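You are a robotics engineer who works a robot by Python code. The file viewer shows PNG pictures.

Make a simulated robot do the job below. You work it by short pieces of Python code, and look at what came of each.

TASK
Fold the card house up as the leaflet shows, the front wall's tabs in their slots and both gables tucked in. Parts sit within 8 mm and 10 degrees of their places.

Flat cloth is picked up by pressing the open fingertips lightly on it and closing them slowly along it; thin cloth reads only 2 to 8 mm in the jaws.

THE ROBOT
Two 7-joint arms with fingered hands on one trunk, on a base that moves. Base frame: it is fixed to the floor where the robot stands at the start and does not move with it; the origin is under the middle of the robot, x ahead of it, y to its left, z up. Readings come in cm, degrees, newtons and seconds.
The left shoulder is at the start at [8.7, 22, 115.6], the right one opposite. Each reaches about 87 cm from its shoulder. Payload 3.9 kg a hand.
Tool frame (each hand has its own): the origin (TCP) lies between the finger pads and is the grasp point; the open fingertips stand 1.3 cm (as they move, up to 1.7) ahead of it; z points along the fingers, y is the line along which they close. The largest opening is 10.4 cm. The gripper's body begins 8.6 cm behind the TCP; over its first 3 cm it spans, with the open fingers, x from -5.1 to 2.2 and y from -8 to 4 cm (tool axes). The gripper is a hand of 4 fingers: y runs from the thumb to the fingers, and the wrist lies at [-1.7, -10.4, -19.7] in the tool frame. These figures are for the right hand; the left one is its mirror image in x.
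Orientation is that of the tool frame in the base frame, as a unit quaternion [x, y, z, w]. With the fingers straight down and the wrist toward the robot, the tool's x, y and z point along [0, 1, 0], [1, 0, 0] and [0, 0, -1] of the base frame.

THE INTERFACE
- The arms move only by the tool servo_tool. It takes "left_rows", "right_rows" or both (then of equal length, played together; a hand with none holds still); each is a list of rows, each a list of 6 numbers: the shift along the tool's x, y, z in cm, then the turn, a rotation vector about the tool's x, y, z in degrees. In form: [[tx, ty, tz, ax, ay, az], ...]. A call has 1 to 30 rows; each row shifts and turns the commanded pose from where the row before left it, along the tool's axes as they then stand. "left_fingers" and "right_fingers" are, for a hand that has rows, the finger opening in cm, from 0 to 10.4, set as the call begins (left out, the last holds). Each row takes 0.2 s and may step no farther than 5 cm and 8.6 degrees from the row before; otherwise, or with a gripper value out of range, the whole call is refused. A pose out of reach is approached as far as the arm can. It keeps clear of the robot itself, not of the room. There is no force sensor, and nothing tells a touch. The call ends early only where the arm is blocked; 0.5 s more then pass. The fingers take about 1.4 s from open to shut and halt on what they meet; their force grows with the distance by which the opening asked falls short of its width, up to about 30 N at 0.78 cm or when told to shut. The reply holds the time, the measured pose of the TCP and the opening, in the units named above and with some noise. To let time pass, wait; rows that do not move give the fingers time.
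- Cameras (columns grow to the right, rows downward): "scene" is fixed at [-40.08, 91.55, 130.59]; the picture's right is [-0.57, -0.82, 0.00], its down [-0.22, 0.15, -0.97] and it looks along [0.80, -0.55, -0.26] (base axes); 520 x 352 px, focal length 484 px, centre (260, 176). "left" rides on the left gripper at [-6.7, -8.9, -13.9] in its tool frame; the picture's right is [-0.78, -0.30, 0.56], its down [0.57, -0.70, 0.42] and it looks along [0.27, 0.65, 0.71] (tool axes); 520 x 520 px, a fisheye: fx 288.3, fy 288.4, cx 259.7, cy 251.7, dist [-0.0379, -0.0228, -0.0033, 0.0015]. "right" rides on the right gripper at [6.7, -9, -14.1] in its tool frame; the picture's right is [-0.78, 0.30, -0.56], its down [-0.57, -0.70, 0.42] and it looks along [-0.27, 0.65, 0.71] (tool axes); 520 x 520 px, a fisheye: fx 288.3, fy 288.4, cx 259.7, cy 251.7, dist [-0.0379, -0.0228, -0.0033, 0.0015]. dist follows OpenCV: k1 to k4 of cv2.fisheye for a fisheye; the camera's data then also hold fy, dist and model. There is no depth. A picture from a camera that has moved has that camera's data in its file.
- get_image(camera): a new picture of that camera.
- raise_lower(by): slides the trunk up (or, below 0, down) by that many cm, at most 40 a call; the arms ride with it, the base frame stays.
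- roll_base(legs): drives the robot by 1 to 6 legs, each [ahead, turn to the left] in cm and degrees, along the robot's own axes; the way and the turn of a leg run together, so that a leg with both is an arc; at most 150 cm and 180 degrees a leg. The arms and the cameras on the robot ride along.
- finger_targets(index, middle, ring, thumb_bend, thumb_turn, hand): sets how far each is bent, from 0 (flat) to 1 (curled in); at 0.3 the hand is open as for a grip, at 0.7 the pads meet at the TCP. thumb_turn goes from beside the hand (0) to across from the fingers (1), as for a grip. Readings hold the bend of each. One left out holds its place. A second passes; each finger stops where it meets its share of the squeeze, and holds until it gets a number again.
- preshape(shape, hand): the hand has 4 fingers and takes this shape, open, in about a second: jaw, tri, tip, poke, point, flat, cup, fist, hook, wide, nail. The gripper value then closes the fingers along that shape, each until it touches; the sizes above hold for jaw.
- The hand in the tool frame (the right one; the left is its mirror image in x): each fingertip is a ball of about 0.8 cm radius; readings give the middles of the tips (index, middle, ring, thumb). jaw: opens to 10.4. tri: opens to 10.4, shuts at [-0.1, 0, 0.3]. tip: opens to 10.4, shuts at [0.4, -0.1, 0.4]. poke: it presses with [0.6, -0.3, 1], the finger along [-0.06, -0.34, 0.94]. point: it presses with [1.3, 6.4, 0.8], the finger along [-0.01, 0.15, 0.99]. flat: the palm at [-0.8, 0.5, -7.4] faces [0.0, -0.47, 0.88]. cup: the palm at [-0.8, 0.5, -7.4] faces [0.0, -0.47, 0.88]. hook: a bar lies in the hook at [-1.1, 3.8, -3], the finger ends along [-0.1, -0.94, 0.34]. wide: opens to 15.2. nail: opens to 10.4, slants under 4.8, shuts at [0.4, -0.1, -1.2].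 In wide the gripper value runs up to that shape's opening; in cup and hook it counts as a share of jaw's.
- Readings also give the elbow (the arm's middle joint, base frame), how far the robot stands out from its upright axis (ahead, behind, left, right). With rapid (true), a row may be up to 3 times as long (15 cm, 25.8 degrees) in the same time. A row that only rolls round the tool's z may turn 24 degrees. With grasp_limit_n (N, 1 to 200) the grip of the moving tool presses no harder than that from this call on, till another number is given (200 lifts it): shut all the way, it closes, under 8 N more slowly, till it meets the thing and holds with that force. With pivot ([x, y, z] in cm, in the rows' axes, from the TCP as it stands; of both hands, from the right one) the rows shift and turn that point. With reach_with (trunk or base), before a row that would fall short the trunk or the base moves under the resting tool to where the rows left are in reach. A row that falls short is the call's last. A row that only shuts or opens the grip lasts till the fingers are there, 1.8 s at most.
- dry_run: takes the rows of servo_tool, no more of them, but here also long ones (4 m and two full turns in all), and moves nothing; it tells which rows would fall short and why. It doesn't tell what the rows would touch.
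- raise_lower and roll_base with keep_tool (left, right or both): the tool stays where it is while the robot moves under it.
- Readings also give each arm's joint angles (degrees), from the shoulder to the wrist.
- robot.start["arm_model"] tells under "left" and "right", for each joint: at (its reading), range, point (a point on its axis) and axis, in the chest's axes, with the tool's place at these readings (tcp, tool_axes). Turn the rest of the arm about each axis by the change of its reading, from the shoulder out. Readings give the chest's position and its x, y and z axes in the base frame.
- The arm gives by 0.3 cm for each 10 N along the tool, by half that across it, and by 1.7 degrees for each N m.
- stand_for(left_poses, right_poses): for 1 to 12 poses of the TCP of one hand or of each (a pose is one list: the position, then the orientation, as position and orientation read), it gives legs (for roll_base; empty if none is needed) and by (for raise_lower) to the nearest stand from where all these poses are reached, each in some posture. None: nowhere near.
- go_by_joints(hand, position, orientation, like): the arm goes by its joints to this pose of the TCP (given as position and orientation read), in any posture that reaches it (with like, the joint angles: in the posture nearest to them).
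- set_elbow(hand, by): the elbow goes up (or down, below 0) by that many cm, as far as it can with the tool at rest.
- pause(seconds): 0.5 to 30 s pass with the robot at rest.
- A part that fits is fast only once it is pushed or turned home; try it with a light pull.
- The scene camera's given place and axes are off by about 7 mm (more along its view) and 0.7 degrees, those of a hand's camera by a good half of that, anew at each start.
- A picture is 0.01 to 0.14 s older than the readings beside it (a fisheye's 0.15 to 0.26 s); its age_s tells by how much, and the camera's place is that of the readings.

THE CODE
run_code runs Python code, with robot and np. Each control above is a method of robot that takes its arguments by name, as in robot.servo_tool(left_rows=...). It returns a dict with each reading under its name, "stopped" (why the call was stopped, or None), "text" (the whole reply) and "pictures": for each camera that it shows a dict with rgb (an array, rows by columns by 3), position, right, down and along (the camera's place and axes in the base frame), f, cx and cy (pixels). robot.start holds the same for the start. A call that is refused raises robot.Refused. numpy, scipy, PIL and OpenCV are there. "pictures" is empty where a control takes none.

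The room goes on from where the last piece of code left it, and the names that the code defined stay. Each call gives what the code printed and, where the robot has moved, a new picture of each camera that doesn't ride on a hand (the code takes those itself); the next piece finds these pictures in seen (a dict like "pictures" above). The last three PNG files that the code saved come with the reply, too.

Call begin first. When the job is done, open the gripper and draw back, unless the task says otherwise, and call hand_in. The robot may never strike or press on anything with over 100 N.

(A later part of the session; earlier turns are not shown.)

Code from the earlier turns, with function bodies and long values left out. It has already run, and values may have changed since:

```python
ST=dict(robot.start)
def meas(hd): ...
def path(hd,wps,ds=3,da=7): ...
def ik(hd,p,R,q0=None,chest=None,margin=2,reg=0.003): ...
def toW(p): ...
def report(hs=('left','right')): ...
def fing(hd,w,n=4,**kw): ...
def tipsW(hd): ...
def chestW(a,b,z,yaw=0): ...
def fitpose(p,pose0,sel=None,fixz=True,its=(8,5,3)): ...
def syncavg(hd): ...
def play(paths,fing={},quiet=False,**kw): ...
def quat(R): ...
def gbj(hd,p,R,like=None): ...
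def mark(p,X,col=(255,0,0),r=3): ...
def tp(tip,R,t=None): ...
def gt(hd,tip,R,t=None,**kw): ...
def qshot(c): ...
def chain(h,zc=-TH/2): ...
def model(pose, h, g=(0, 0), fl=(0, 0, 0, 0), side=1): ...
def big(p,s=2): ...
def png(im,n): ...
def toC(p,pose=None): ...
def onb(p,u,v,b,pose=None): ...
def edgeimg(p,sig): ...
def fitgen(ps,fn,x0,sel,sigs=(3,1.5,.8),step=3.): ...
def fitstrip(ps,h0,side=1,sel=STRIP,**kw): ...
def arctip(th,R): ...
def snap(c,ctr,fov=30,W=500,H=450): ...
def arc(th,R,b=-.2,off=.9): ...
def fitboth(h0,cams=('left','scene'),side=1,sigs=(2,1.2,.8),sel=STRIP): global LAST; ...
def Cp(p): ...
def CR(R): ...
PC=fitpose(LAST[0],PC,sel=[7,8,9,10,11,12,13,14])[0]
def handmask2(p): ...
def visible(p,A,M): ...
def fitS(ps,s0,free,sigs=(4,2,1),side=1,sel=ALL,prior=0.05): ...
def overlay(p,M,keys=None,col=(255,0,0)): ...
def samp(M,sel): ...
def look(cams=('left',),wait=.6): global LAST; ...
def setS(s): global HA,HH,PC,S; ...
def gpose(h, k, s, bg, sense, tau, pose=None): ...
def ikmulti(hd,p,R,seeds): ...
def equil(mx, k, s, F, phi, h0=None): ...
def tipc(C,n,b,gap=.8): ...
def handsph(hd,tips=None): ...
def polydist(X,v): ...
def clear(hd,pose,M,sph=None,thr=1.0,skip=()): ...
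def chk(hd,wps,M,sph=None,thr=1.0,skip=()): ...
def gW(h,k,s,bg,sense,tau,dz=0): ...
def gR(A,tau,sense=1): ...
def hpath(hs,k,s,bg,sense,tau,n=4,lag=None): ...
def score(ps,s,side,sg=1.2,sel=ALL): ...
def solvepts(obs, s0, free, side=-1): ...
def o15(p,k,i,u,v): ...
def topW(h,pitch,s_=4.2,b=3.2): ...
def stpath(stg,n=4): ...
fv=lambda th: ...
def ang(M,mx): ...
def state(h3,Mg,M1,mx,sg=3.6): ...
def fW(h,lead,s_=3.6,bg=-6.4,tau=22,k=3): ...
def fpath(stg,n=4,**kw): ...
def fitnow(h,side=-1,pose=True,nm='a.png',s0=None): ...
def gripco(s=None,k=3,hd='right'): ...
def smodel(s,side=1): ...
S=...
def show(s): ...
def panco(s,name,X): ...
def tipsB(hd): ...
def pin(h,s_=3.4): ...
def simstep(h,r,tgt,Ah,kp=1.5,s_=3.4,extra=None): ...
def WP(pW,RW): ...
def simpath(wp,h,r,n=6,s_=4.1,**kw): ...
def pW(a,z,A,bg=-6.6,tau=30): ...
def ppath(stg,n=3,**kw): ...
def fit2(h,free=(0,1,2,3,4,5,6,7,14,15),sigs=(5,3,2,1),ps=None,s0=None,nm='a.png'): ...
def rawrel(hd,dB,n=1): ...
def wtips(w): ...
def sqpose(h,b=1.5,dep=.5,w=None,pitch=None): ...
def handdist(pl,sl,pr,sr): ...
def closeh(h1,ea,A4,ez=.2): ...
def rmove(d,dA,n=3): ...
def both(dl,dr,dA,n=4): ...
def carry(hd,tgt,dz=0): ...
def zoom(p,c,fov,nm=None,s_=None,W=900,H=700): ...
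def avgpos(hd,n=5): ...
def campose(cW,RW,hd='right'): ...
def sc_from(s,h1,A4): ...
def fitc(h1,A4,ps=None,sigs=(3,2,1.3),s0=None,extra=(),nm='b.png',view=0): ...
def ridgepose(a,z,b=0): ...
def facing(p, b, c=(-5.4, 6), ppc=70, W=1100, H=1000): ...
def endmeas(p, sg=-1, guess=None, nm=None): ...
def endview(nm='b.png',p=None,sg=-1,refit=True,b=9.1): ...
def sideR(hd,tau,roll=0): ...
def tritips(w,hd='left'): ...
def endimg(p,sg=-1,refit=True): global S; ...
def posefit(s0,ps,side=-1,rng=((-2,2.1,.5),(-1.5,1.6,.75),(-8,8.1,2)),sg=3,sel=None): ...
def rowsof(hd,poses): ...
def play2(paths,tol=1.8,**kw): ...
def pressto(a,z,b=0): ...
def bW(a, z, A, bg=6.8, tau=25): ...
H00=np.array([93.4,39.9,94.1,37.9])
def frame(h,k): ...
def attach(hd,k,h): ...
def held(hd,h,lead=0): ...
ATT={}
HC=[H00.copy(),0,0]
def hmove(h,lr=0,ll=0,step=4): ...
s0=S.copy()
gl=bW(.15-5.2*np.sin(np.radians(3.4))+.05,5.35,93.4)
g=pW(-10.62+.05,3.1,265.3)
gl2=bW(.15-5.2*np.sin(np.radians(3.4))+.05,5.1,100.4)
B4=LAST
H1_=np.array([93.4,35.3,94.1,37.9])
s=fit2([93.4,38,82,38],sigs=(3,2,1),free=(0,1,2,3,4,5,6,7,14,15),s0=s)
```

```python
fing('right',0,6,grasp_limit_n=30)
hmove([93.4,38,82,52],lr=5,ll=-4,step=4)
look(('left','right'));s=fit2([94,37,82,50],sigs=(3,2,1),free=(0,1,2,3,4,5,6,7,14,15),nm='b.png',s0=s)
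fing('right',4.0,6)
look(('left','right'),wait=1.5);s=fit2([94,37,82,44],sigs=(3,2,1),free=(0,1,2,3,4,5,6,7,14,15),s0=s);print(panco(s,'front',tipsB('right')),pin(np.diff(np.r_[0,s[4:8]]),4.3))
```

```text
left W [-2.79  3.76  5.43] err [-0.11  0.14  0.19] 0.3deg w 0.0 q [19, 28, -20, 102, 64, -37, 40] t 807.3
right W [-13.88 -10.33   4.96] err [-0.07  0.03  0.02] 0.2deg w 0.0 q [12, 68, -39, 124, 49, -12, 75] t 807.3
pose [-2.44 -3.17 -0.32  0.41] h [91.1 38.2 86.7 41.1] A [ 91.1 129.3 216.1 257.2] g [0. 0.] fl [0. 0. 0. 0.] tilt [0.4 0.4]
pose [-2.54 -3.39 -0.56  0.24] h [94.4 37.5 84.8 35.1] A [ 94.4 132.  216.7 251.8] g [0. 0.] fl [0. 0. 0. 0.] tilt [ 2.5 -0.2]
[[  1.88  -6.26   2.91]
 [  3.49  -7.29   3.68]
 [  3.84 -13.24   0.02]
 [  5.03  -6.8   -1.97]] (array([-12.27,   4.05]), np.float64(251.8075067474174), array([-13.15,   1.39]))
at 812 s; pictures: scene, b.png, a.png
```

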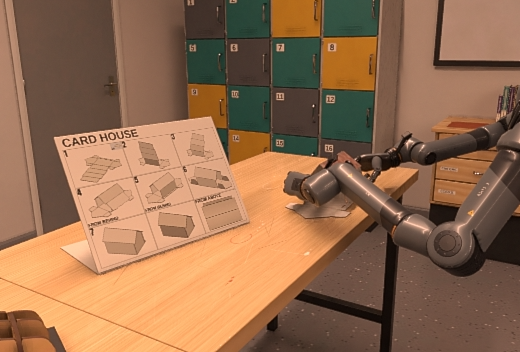

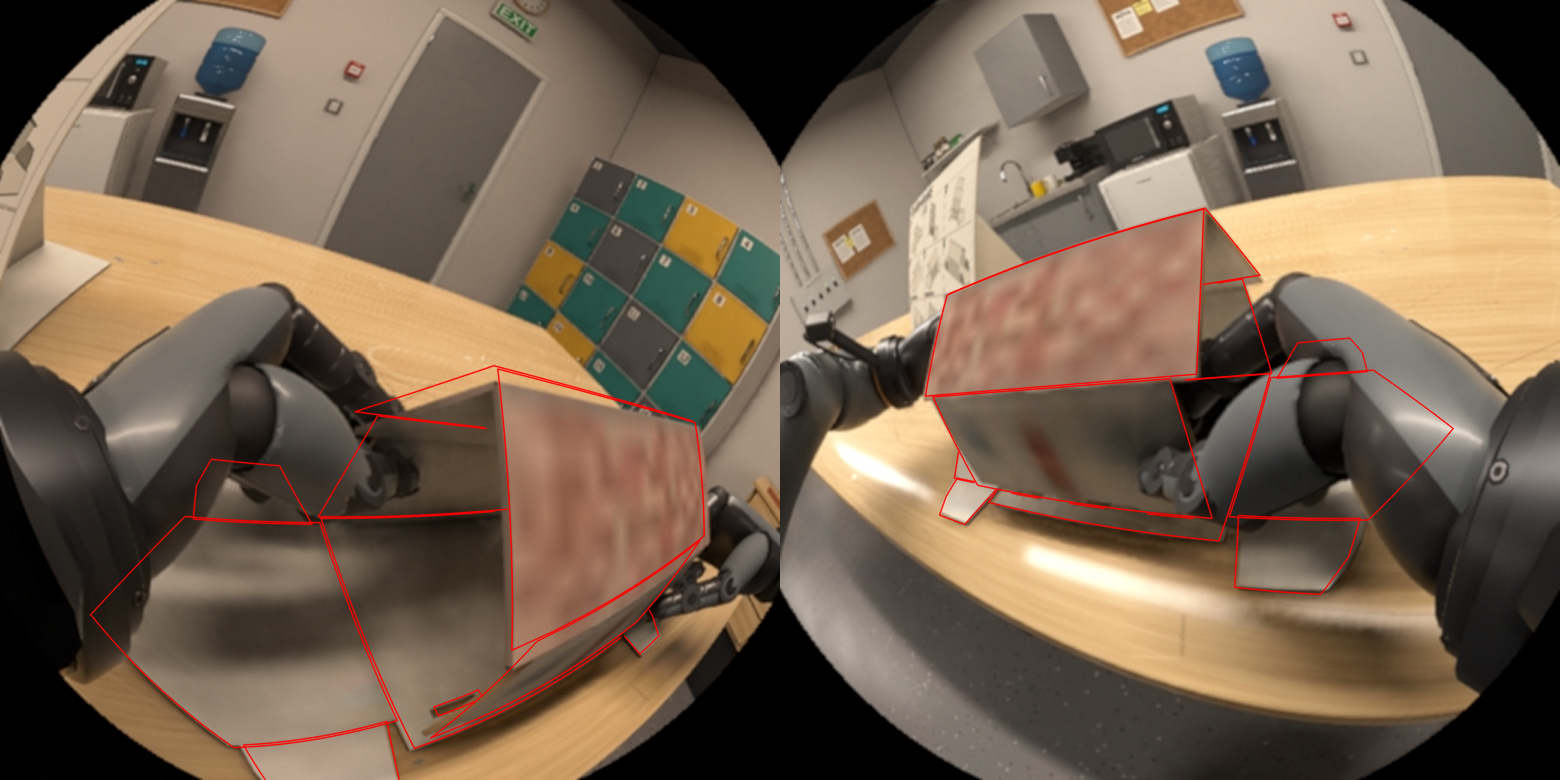

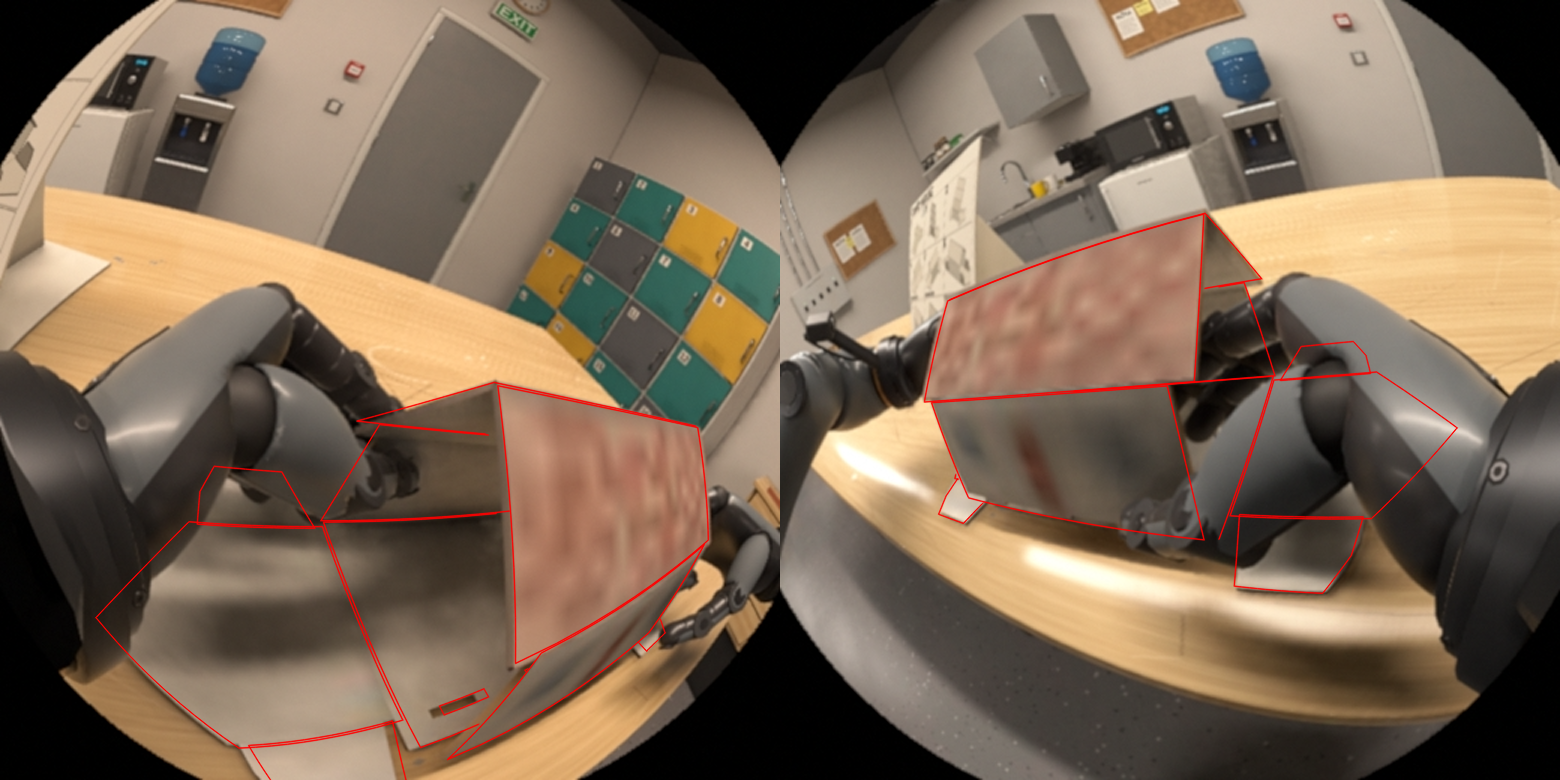

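```python
def rmoveh(h,lr=0):
    play2({'right':path('right',[held('right',np.array(h,float),lr)],ds=.8,da=4)});HC[0]=np.array(h,float);HC[1]=lr
rmoveh([93.4,38,83,38])
fing('right',0,6,grasp_limit_n=30)
hmove([93.4,33,66,55],lr=10,ll=-4,step=4)
hmove([93.4,31,62,78],lr=12,ll=-4,step=4)
look(('left','right'));s=fit2([93,32,68,68],sigs=(4,3,2,1),free=(0,1,2,3,4,5,6,7,14,15),s0=s);print(panco(s,'front',tipsB('right')),panco(s,'back',tipsB('left')))
```

```text
left W [-2.78  3.79  5.44] err [-0.11  0.17  0.2 ] 0.3deg w 0.0 q [19, 28, -20, 102, 63, -37, 40] t 817.7
right W [-15.56 -10.25   8.  ] err [-0.09  0.11 -0.  ] 0.3deg w 0.01 q [22, 79, -42, 131, 64, -19, 84] t 817.7
left W [-2.74  3.74  5.46] err [-0.07  0.11  0.22] 0.3deg w 0.0 q [19, 28, -20, 102, 63, -37, 40] t 819.4
right W [-14.31 -10.26   8.4 ] err [ 0.03  0.1  -0.23] 0.4deg w 0.01 q [8, 68, -34, 128, 40, -11, 80] t 819.4
pose [-2.65 -3.45 -1.72  0.67] h [93.2 26.7 73.2 63.5] A [ 93.2 119.8 193.  256.5] g [0. 0.] fl [0. 0. 0. 0.] tilt [ 0.6 -1.4]
[[  3.26  -6.57   0.78]
 [  5.05  -7.57   0.86]
 [  3.8  -14.34  -0.22]
 [  4.4   -7.14  -0.58]] [[ 5.64  6.45 -0.2 ]
 [ 3.99  7.17 -0.39]
 [ 5.36 14.11  0.8 ]
 [ 4.89  6.77  0.97]]
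at 820 s; pictures: scene, a.png
```

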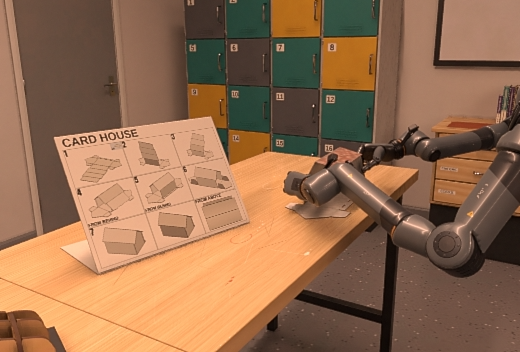

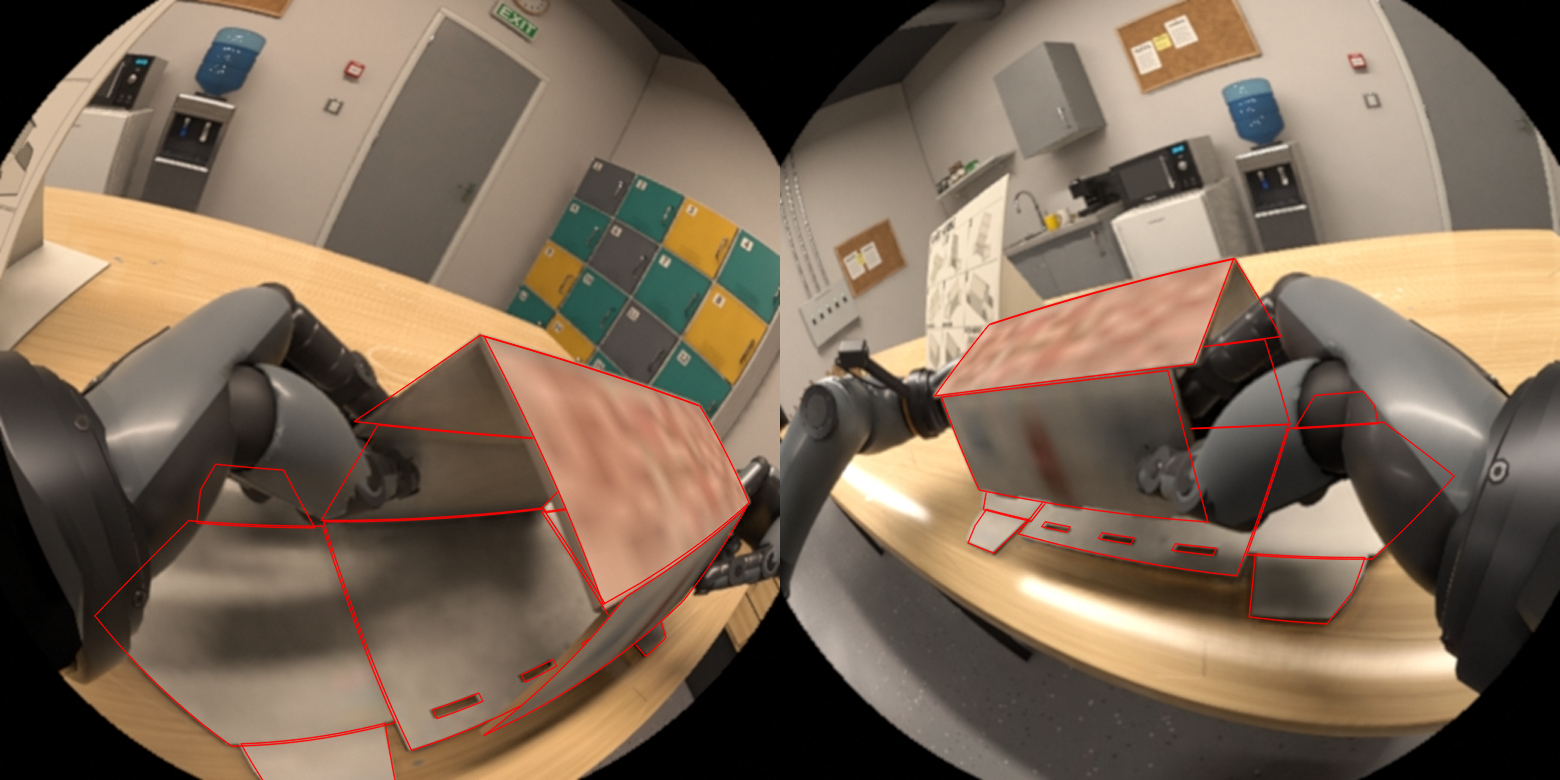

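```python
tg=[93.4,33,74,84]
ps=held('right',np.array(tg),8);q,e=ik('right',*ps,ST['right_joint angles']);print(q.round(),e,toW(ps[0]),pin(tg,4.3))
hmove(tg,lr=8,ll=-4,step=3)
look(('left','right'));s=fit2([93,30,80,73],sigs=(4,3,2,1),free=(0,1,2,3,4,5,6,7,14,15),s0=s);print(panco(s,'front',tipsB('right')),clear('right',meas('right'),smodel(s,0),thr=.6,skip=('front',)))
```

```text
[  4.  58. -34. 121.  31.   0.  67.] 0.0009221939091840347 [-12.86 -10.36   6.89] (array([-10.17,   6.21]), 284.4, array([-9.47,  3.49]))
left W [-2.74  3.73  5.47] err [-0.06  0.1   0.23] 0.3deg w 0.0 q [19, 28, -20, 102, 63, -37, 40] t 821.6
right W [-12.91 -10.21   6.88] err [-0.05  0.15 -0.01] 0.3deg w 0.01 q [4, 57, -34, 120, 30, 0, 68] t 821.6
pose [-2.6  -3.47 -1.58  0.62] h [94.8 25.8 85.8 67.3] A [ 94.8 120.6 206.4 273.7] g [0. 0.] fl [0. 0. 0. 0.] tilt [ 1.  -1.6]
[[  3.24  -6.48   0.61]
 [  4.83  -7.41   0.65]
 [  3.74 -14.19  -0.43]
 [  4.26  -6.99  -0.72]] {'index-roof2': -0.2}
at 822 s; pictures: scene, a.png
```

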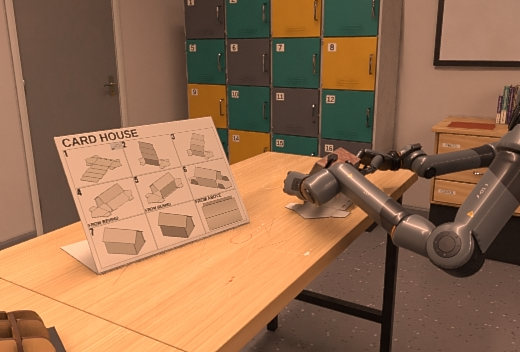

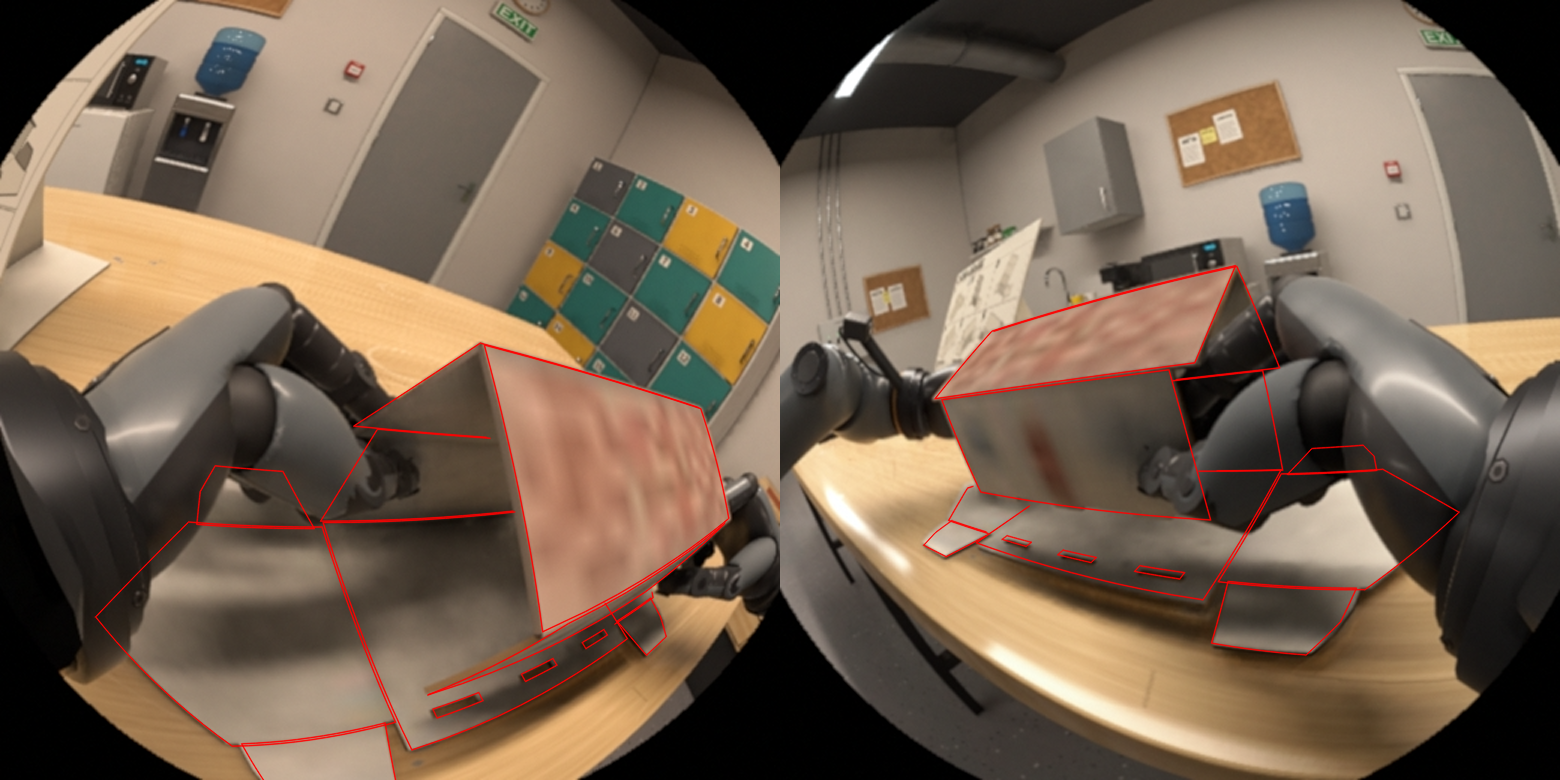

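```python
print(pin(H00,4.3),pin(H1_,4.3))
for h1 in (90,82,74,66,60):
    h=closeh(h1,-8.3,273,0.0);L=held('left',h,-7);R=held('right',h,3)
    M=model(PC,h,side=0)
    print(h.round(1),ik('left',*L,ST['left_joint angles'])[0].round(),clear('left',L,M,thr=.8,skip=('back',)),clear('right',R,M,thr=.8,skip=('front',)),toW(L[0]+L[1]@[1.7,-10.4,-19.7]).round(1))
```

```text
(array([-10.39,   2.76]), np.float64(265.3), array([-10.62,  -0.04])) (array([-10.7 ,   3.59]), np.float64(260.7), array([-11.16,   0.82]))
[ 90.   38.1 104.1  40.8] [ 21.  28. -20. 101.  62. -42.  47.] {'index-roof1': 0.6, 'indextip-roof1': 0.6} {} [-12.8  22.2  12. ]
[82.  50.8 93.9 46.3] [ 25.  28. -21.  98.  63. -48.  54.] {'index-roof1': 0.6, 'indextip-roof1': 0.6} {} [-11.   22.2  13.4]
[74.  63.2 82.9 52.9] [ 29.  29. -21.  94.  66. -54.  59.] {'index-roof1': 0.6, 'indextip-roof1': 0.6, 'thumb-roof1': 0.7} {'index-roof2': 0.6} [-9.1 22.2 14.4]
[66.  75.6 71.  60.3] [ 33.  29. -22.  89.  69. -59.  63.] {'index-roof1': 0.6, 'indextip-roof1': 0.6, 'thumb-roof1': 0.1} {'index-roof2': 0.4} [-7.1 22.2 15.2]
[60.  85.1 61.2 66.6] [ 36.  28. -22.  85.  71. -63.  65.] {'index-roof1': 0.6, 'indextip-roof1': 0.6, 'thumb-roof1': -0.4} {'index-roof2': 0.2} [-5.5 22.2 15.6]
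at 822 s; pictures: none, as the robot has not moved
```

```python
seq=[(np.array([86,42,84,66.]),4,-7),(closeh(76,-8.0,275,.3),3,-10),(closeh(70,-7.8,275,-.1),3,-13),(closeh(63,-7.6,275,-.15),3,-15)]
for h,lr,ll in seq:
    print(h.round(1),pin(h,4.3)[2].round(2));hmove(h,lr=lr,ll=ll,step=3)
look(('left','right'));s0=s.copy();s0[3]=.3;s0[14:]=0;s=fit2(h,sigs=(4,3,2,1),free=(0,1,2,3,4,5,6,7,14,15),s0=s0);print(panco(s,'front',tipsB('right')),panco(s,'back',tipsB('left')))
```

```text
[86. 42. 84. 66.] [-8.87  1.91]
left W [-2.    3.77  5.43] err [0.01 0.14 0.2 ] 0.1deg w 0.0 q [23, 28, -20, 100, 62, -45, 50] t 823.9
right W [-11.83 -10.34   5.46] err [0.04 0.02 0.08] 0.3deg w 0.01 q [10, 62, -39, 119, 37, -4, 75] t 823.9
[76.  58.3 86.2 54.4] [-8.   0.3]
left W [-1.27  3.78  5.28] err [-0.12  0.16  0.19] 0.6deg w 0.0 q [29, 28, -20, 94, 66, -55, 59] t 825.6
right W [-10.73 -10.2    3.74] err [ 0.09  0.16 -0.05] 0.3deg w 0.01 q [15, 63, -44, 116, 40, -4, 76] t 825.6
[70.  68.3 80.3 56.3] [-7.8 -0.1]
left W [-0.65  3.8   5.09] err [-0.02  0.17  0.17] 0.4deg w 0.0 q [33, 28, -21, 90, 69, -61, 64] t 826.9
right W [-10.53 -10.26   3.44] err [0.09 0.1  0.05] 0.3deg w 0.01 q [16, 63, -44, 116, 41, -4, 76] t 826.9
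[63.  77.8 72.7 61.5] [-7.6  -0.15]
left W [-0.07  3.66  4.76] err [-0.    0.03  0.09] 0.9deg w 0.0 q [37, 28, -21, 84, 72, -67, 67] t 828.0
right W [-10.32 -10.17   3.41] err [0.1  0.19 0.07] 0.5deg w 0.01 q [16, 63, -44, 115, 41, -4, 76] t 828.0
pose [-3.18 -3.14 -2.78  0.68] h [58.9 74.6 85.4 49.8] A [ 58.9 133.4 218.8 268.6] g [0. 0.] fl [0. 0. 0. 0.] tilt [-0.6  0.2]
[[  3.09  -6.63   0.6 ]
 [  4.81  -7.54   0.5 ]
 [  3.21 -14.36  -0.14]
 [  3.91  -7.25  -0.69]] [[ 5.46  6.32 -0.48]
 [ 3.78  7.09 -0.71]
 [ 4.8  13.97  0.47]
 [ 4.87  6.59  0.75]]
at 829 s; pictures: scene, a.png
```

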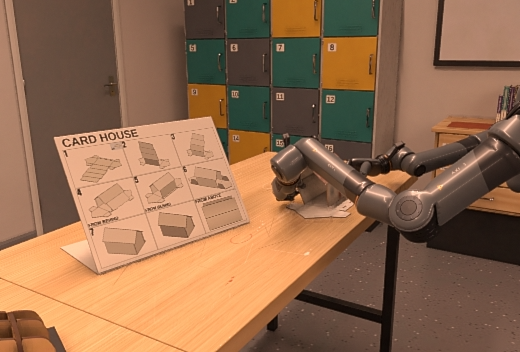

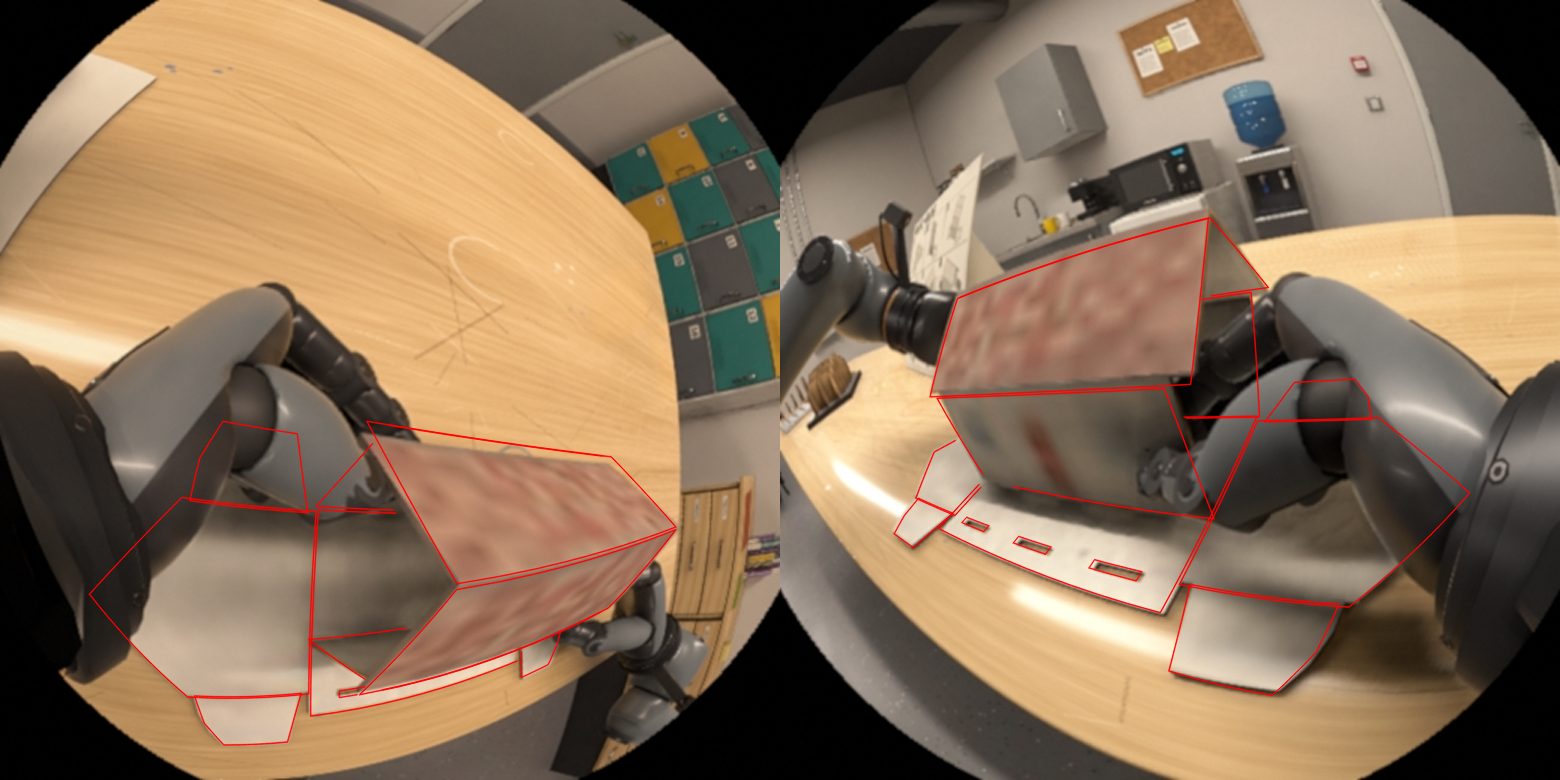

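```python
for h,lr,ll in [(closeh(76,-8.0,275,.3),3,-10),(np.array([86,42,86,58.]),2,-6),(np.array([91,42,82,50.]),0,-4),(np.array([91,45,78,44.]),0,-4)]:
    print(h.round(1),pin(h,4.3)[2].round(2));hmove(h,lr=lr,ll=ll,step=3)
fing('right',4.0,6)
look(('left','right'),wait=1.5);s0=posefit(np.r_[S[:4],np.cumsum([91,47,82,44]),S[8:]],LAST,rng=((-1,1.1,.5),(-1,1.1,.5),(-4,4.1,2)));s=fit2([91,47,82,44],sigs=(3,2,1),free=(0,1,2,3,4,5,6,7,14,15),s0=s0);print(panco(s,'front',tipsB('right')),pin(np.diff(np.r_[0,s[4:8]]),4.3))
png(np.hstack([zoom(LAST[0],[-8,8,.6],50,W=800,H=550),zoom(LAST[1],[-10.9,0,.6],40,W=800,H=550)]),'b.png')
```

```text
[76.  58.3 86.2 54.4] [-8.   0.3]
left W [-1.08  3.81  5.26] err [0.06 0.18 0.17] 0.2deg w 0.0 q [29, 28, -20, 94, 66, -55, 59] t 830.3
right W [-10.86 -10.32   3.61] err [-0.04  0.04 -0.18] 0.3deg w 0.01 q [15, 63, -44, 116, 40, -4, 76] t 830.3
[86. 42. 86. 58.] [-9.47  1.64]
left W [-2.02  3.85  5.38] err [-0.    0.22  0.15] 0.1deg w 0.0 q [22, 28, -20, 100, 62, -45, 49] t 831.9
right W [-12.16 -10.41   4.97] err [-0.05 -0.05 -0.17] 0.4deg w 0.01 q [15, 67, -43, 121, 43, -8, 79] t 831.9
[91. 42. 82. 50.] [-11.35   1.17]
left W [-2.49  3.84  5.42] err [-0.02  0.22  0.17] 0.4deg w 0.0 q [19, 27, -20, 102, 62, -39, 43] t 832.8
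right W [-13.59 -10.23   4.69] err [-0.03  0.13  0.04] 0.2deg w 0.01 q [21, 73, -48, 124, 48, -11, 86] t 832.8
[91. 45. 78. 44.] [-12.55   1.14]
left W [-2.5   3.84  5.42] err [-0.03  0.21  0.17] 0.2deg w 0.0 q [19, 27, -20, 102, 62, -39, 43] t 833.9
right W [-14.29 -10.25   4.48] err [ 0.06  0.11 -0.07] 0.2deg w 0.01 q [27, 77, -53, 125, 58, -13, 86] t 833.9
pose [-3.89 -4.05 -3.77  0.4 ] h [91.1 53.1 74.1 44.8] A [ 91.1 144.2 218.3 263.1] g [0. 0.] fl [0. 0. 0. 0.] tilt [0.1 0. ]
[[  1.73  -5.91   4.55]
 [  3.48  -6.83   4.59]
 [  2.21 -12.98   1.43]
 [  2.46  -6.75  -1.22]] (array([-11.95,   2.6 ]), np.float64(263.050682776055), array([-12.29,  -0.19]))
at 838 s; pictures: scene, a.png, b.png
```

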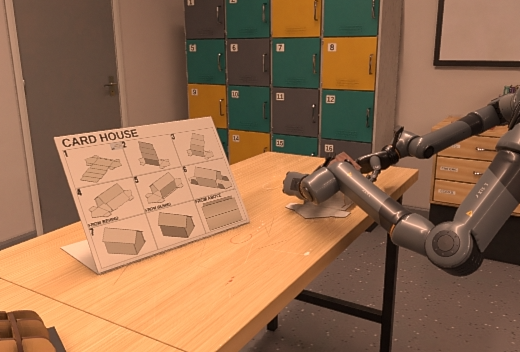

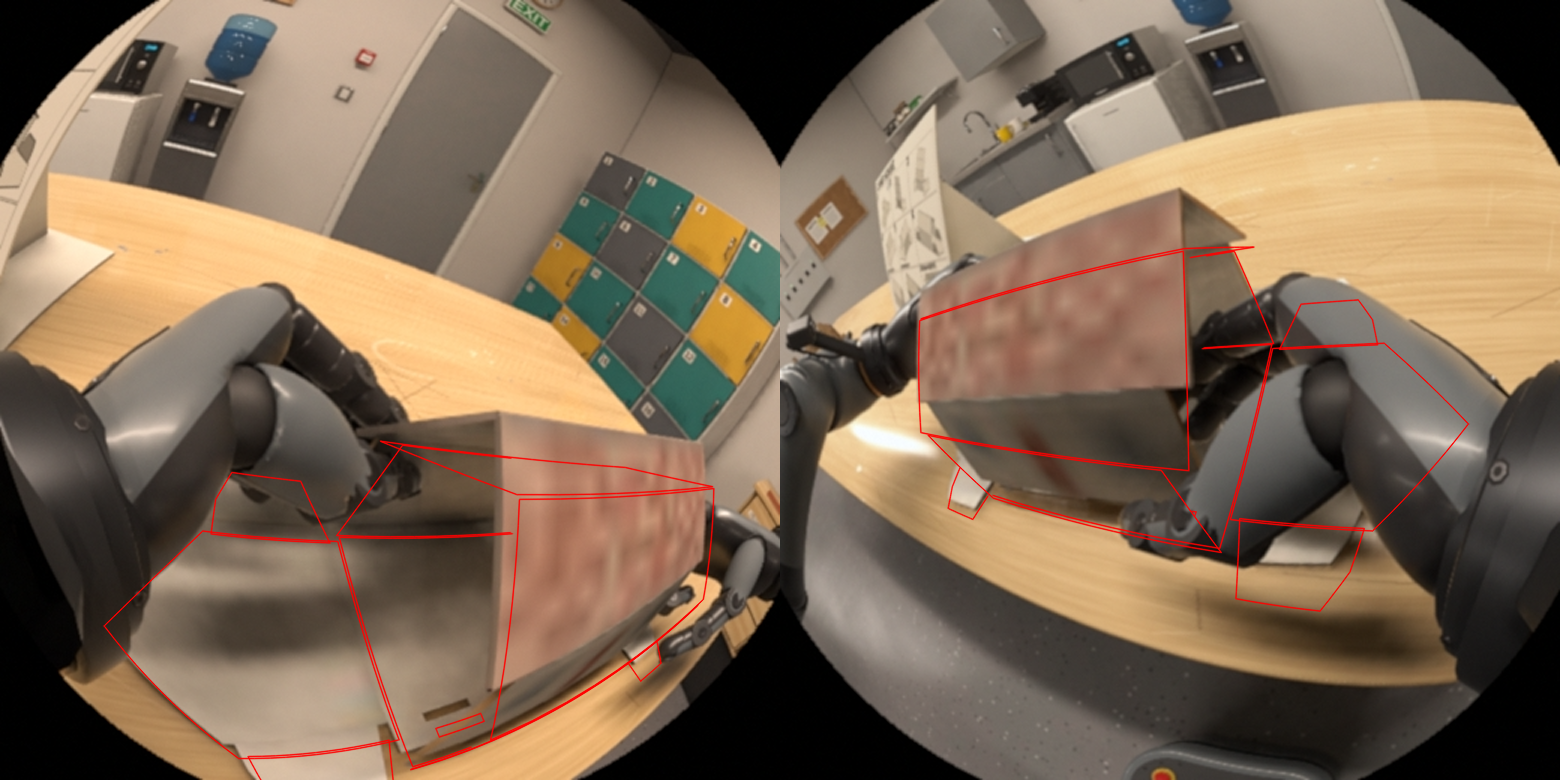

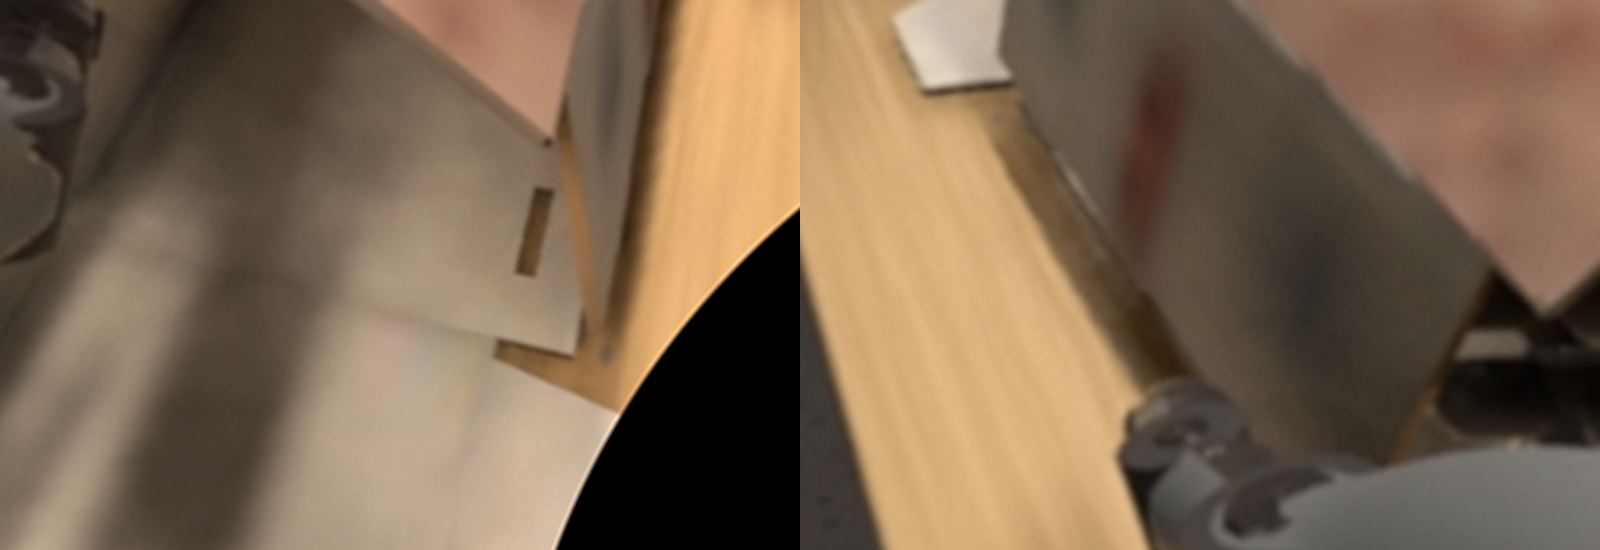

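```python
pl,pr=LAST[:2];k=1/1.5
obs=[(pl,'roof2',0,500*k,411*k),(pl,'roof2',1,491*k,688*k),(pl,'roof2',3,703*k,444*k),(pl,'floor',3,404*k,752*k),(pl,'roof1',0,360*k,432*k),
     (pr,'roof2',1,(919-780)*k,402*k),(pr,'roof2',2,(1191-780)*k,385*k),(pr,'roof2',3,(1180-780)*k,188*k),(pr,'roof1',3,(1246-780)*k,237*k),(pr,'roof2',0,(921-780)*k,291*k),
     (pr,'flapRf',2,(1335-780)*k,563*k),(pr,'flapLf',1,(976-780)*k,511*k),(pr,'flapLf',2,(951-780)*k,503*k),(pr,'front',1,(976-780)*k,478*k),(pl,'front',1,413*k,757*k)]
s0=S.copy();s0[4:8]=np.cumsum([91,45,80,42])
s3=solvepts(obs,s0,[0,1,2,3,4,5,6,7,14,15]);show(s3)
s=fitS([pl,pr],s3,[0,1,2,3,4,5,6,7,14,15],sigs=(1.5,1),side=-1);show(s)
png(np.hstack([overlay(big(p,1.5),smodel(s,-1)) for p in (pl,pr)]),'a.png');print(panco(s,'front',tipsB('right')),pin(np.diff(np.r_[0,s[4:8]]),4.3))
```

```text
rms 1.54
pose [-2.54 -3.36 -0.83  0.21] h [94.5 36.  88.  36.3] A [ 94.5 130.5 218.5 254.8] g [0. 0.] fl [0. 0. 0. 0.] tilt [0.8 0.1]
pose [-2.55 -3.32 -0.91  0.3 ] h [93.7 38.8 85.3 37.2] A [ 93.7 132.5 217.8 255. ] g [0. 0.] fl [0. 0. 0. 0.] tilt [1.4 0.1]
[[  2.87  -6.3    2.81]
 [  4.6   -7.21   3.09]
 [  3.93 -13.21  -0.53]
 [  4.53  -6.85  -2.8 ]] (array([-11.92,   3.85]), np.float64(254.99585680034886), array([-12.65,   1.13]))
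at 838 s; pictures: a.png
```

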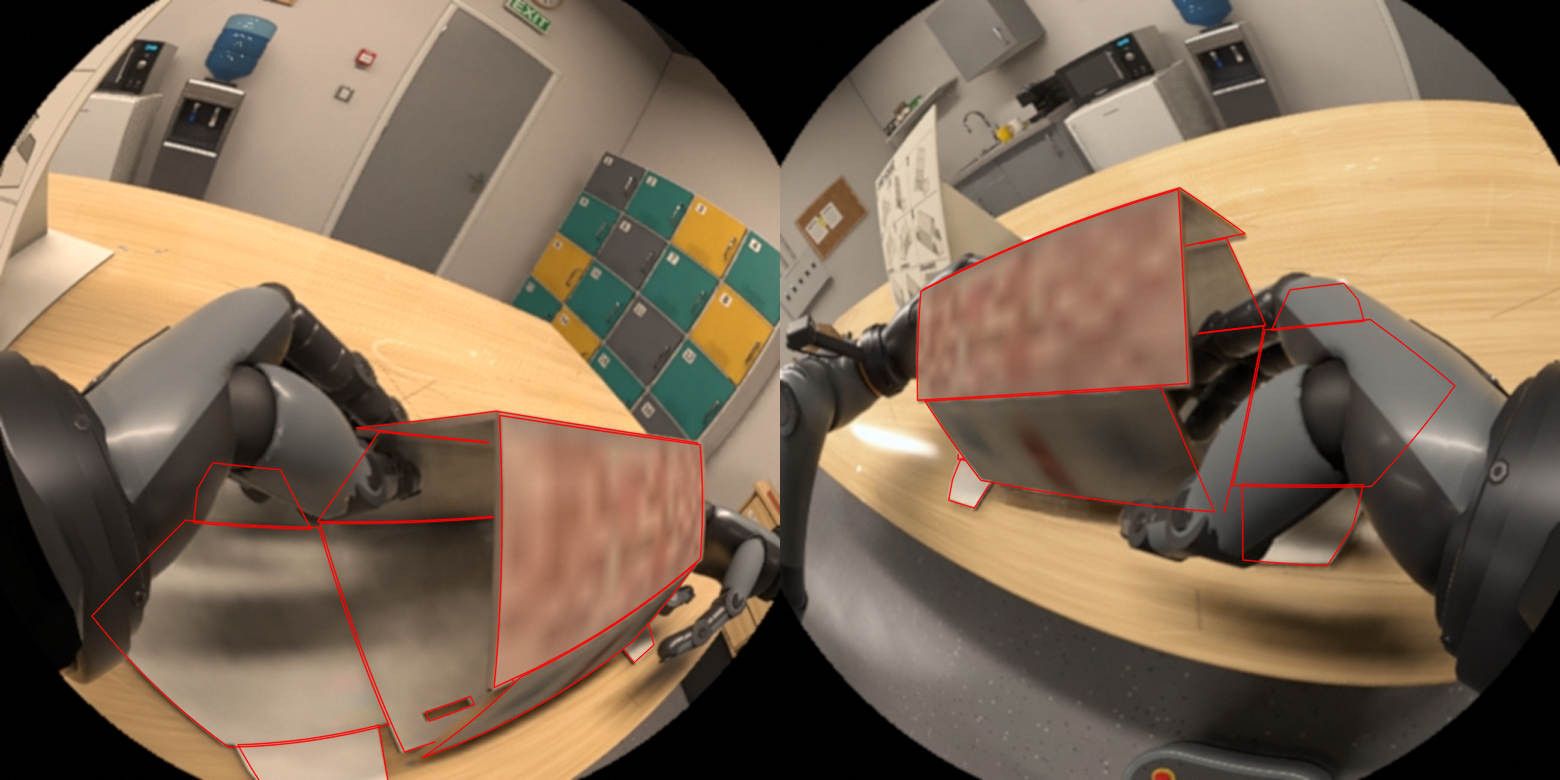

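```python
import inspect
look(('left','right'),wait=0)
s=fit2([94,38,86,37],sigs=(3,2,1))
print(HC, PC)
report()
for hd in ('left','right'): print(hd, toW(meas(hd)[0]) if 'toW' in globals() else '')
print(ATT)
```

```text
pose [-2.51 -3.3  -0.9   0.3 ] h [94.  38.2 85.7 32.4] A [ 94.  132.2 217.9 250.3] g [0. 0.] fl [0. 0. 0. 0.] tilt [1.4 0.1]
[array([91., 45., 78., 44.]), 0, -4] [-2.55 -3.47  0.    0.28]
left W [-2.5   3.83  5.45] err [-0.04  0.2   0.2 ] 0.3deg w 0.0 q [19, 27, -20, 102, 62, -39, 43] t 837.9
right W [-14.27 -10.25   4.5 ] err [ 0.08  0.11 -0.05] 0.2deg w 4.05 q [27, 77, -53, 125, 58, -13, 86] t 837.9
left [-2.5   3.83  5.45]
right [-14.27 -10.25   4.5 ]
{'left': (0, array([ 5.05,  7.1 , -0.02]), array([[-0.9 ,  0.12, -0.42],
       [ 0.42, -0.  , -0.91],
       [-0.11, -0.99, -0.05]])), 'right': (3, array([ 3.66, -6.89,  0.04]), array([[-0.86, -0.08,  0.5 ],
       [ 0.5 , -0.  ,  0.87],
       [-0.07,  1.  ,  0.04]]))}
at 838 s; pictures: a.png
```

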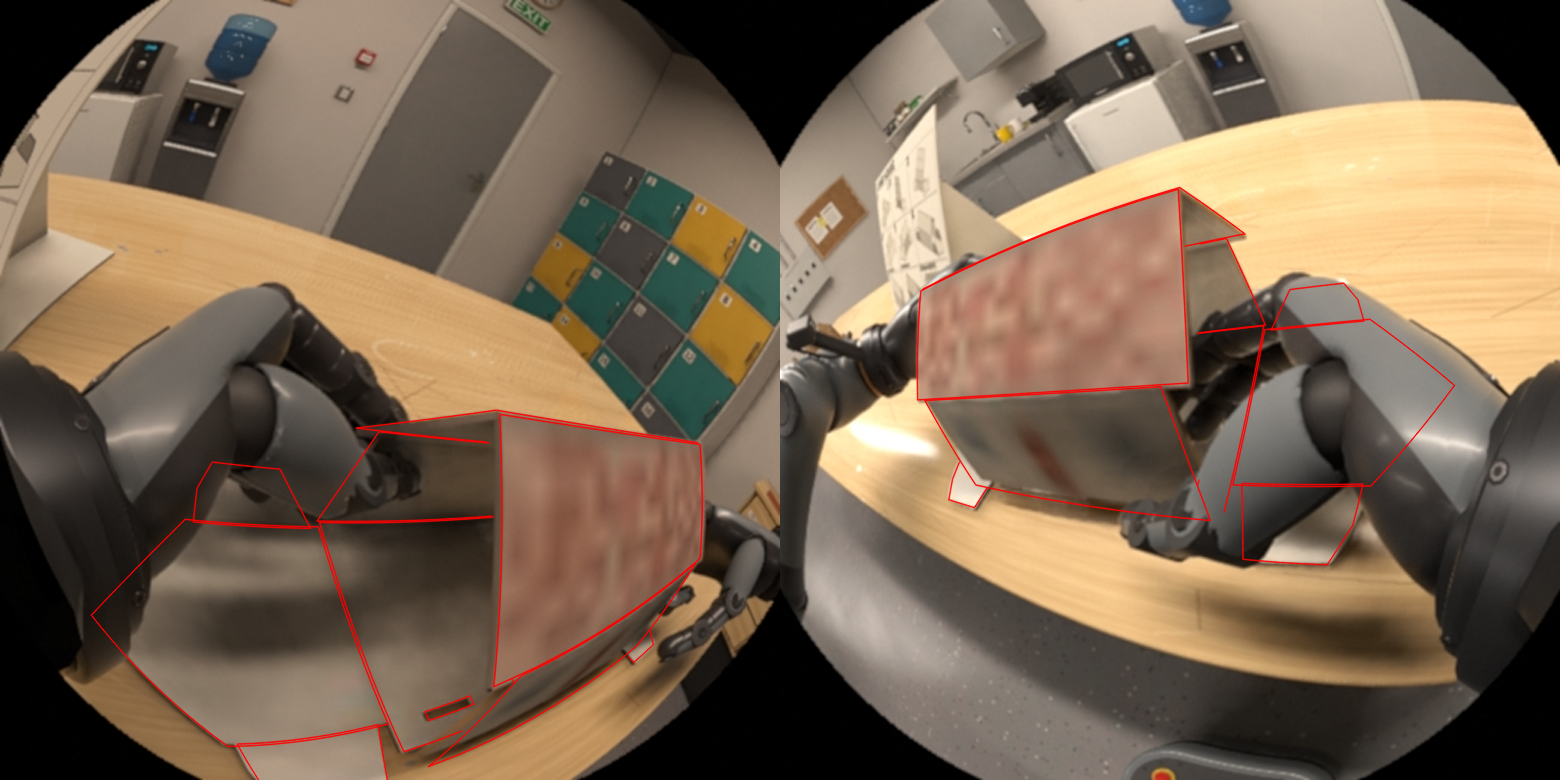

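```python
fing('right',0,6,grasp_limit_n=30);report()
h=closeh(90,-10.75,270,.9);print(h, pin(h))
print(pin(HC[0]))
hmove(h,10,-13,step=3)
look(('left','right'))
s=fit2(h,sigs=(3,2,1))
print(pin(np.diff(np.r_[0,s[4:8]])))
```

```text
left W [-2.48  3.83  5.45] err [-0.02  0.2   0.2 ] 0.3deg w 0.0 q [19, 27, -20, 102, 62, -39, 43] t 840.7
right W [-14.27 -10.26   4.51] err [ 0.08  0.1  -0.04] 0.3deg w 0.0 q [27, 77, -53, 125, 58, -13, 86] t 840.7
[90.   45.03 80.6  54.37] (array([-10.75,   4.61]), np.float64(270.0), array([-10.75,   0.9 ]))
(array([-11.78,   4.76]), np.float64(258.0), array([-12.55,   1.14]))
left W [-2.41  3.7   5.41] err [-0.06  0.08  0.16] 0.4deg w 0.0 q [23, 28, -20, 100, 62, -47, 52] t 842.0
right W [-13.34 -10.26   4.36] err [-0.06  0.1  -0.04] 0.3deg w 0.0 q [8, 63, -39, 120, 33, -5, 79] t 842.0
pose [-2.57 -3.16 -1.3   0.24] h [91.9 41.8 84.4 52.4] A [ 91.9 133.7 218.1 270.5] g [0. 0.] fl [0. 0. 0. 0.] tilt [1.4 0. ]
(array([-10.65,   4.48]), np.float64(270.49441639906735), array([-10.62,   0.77]))
at 843 s; pictures: scene, a.png
```

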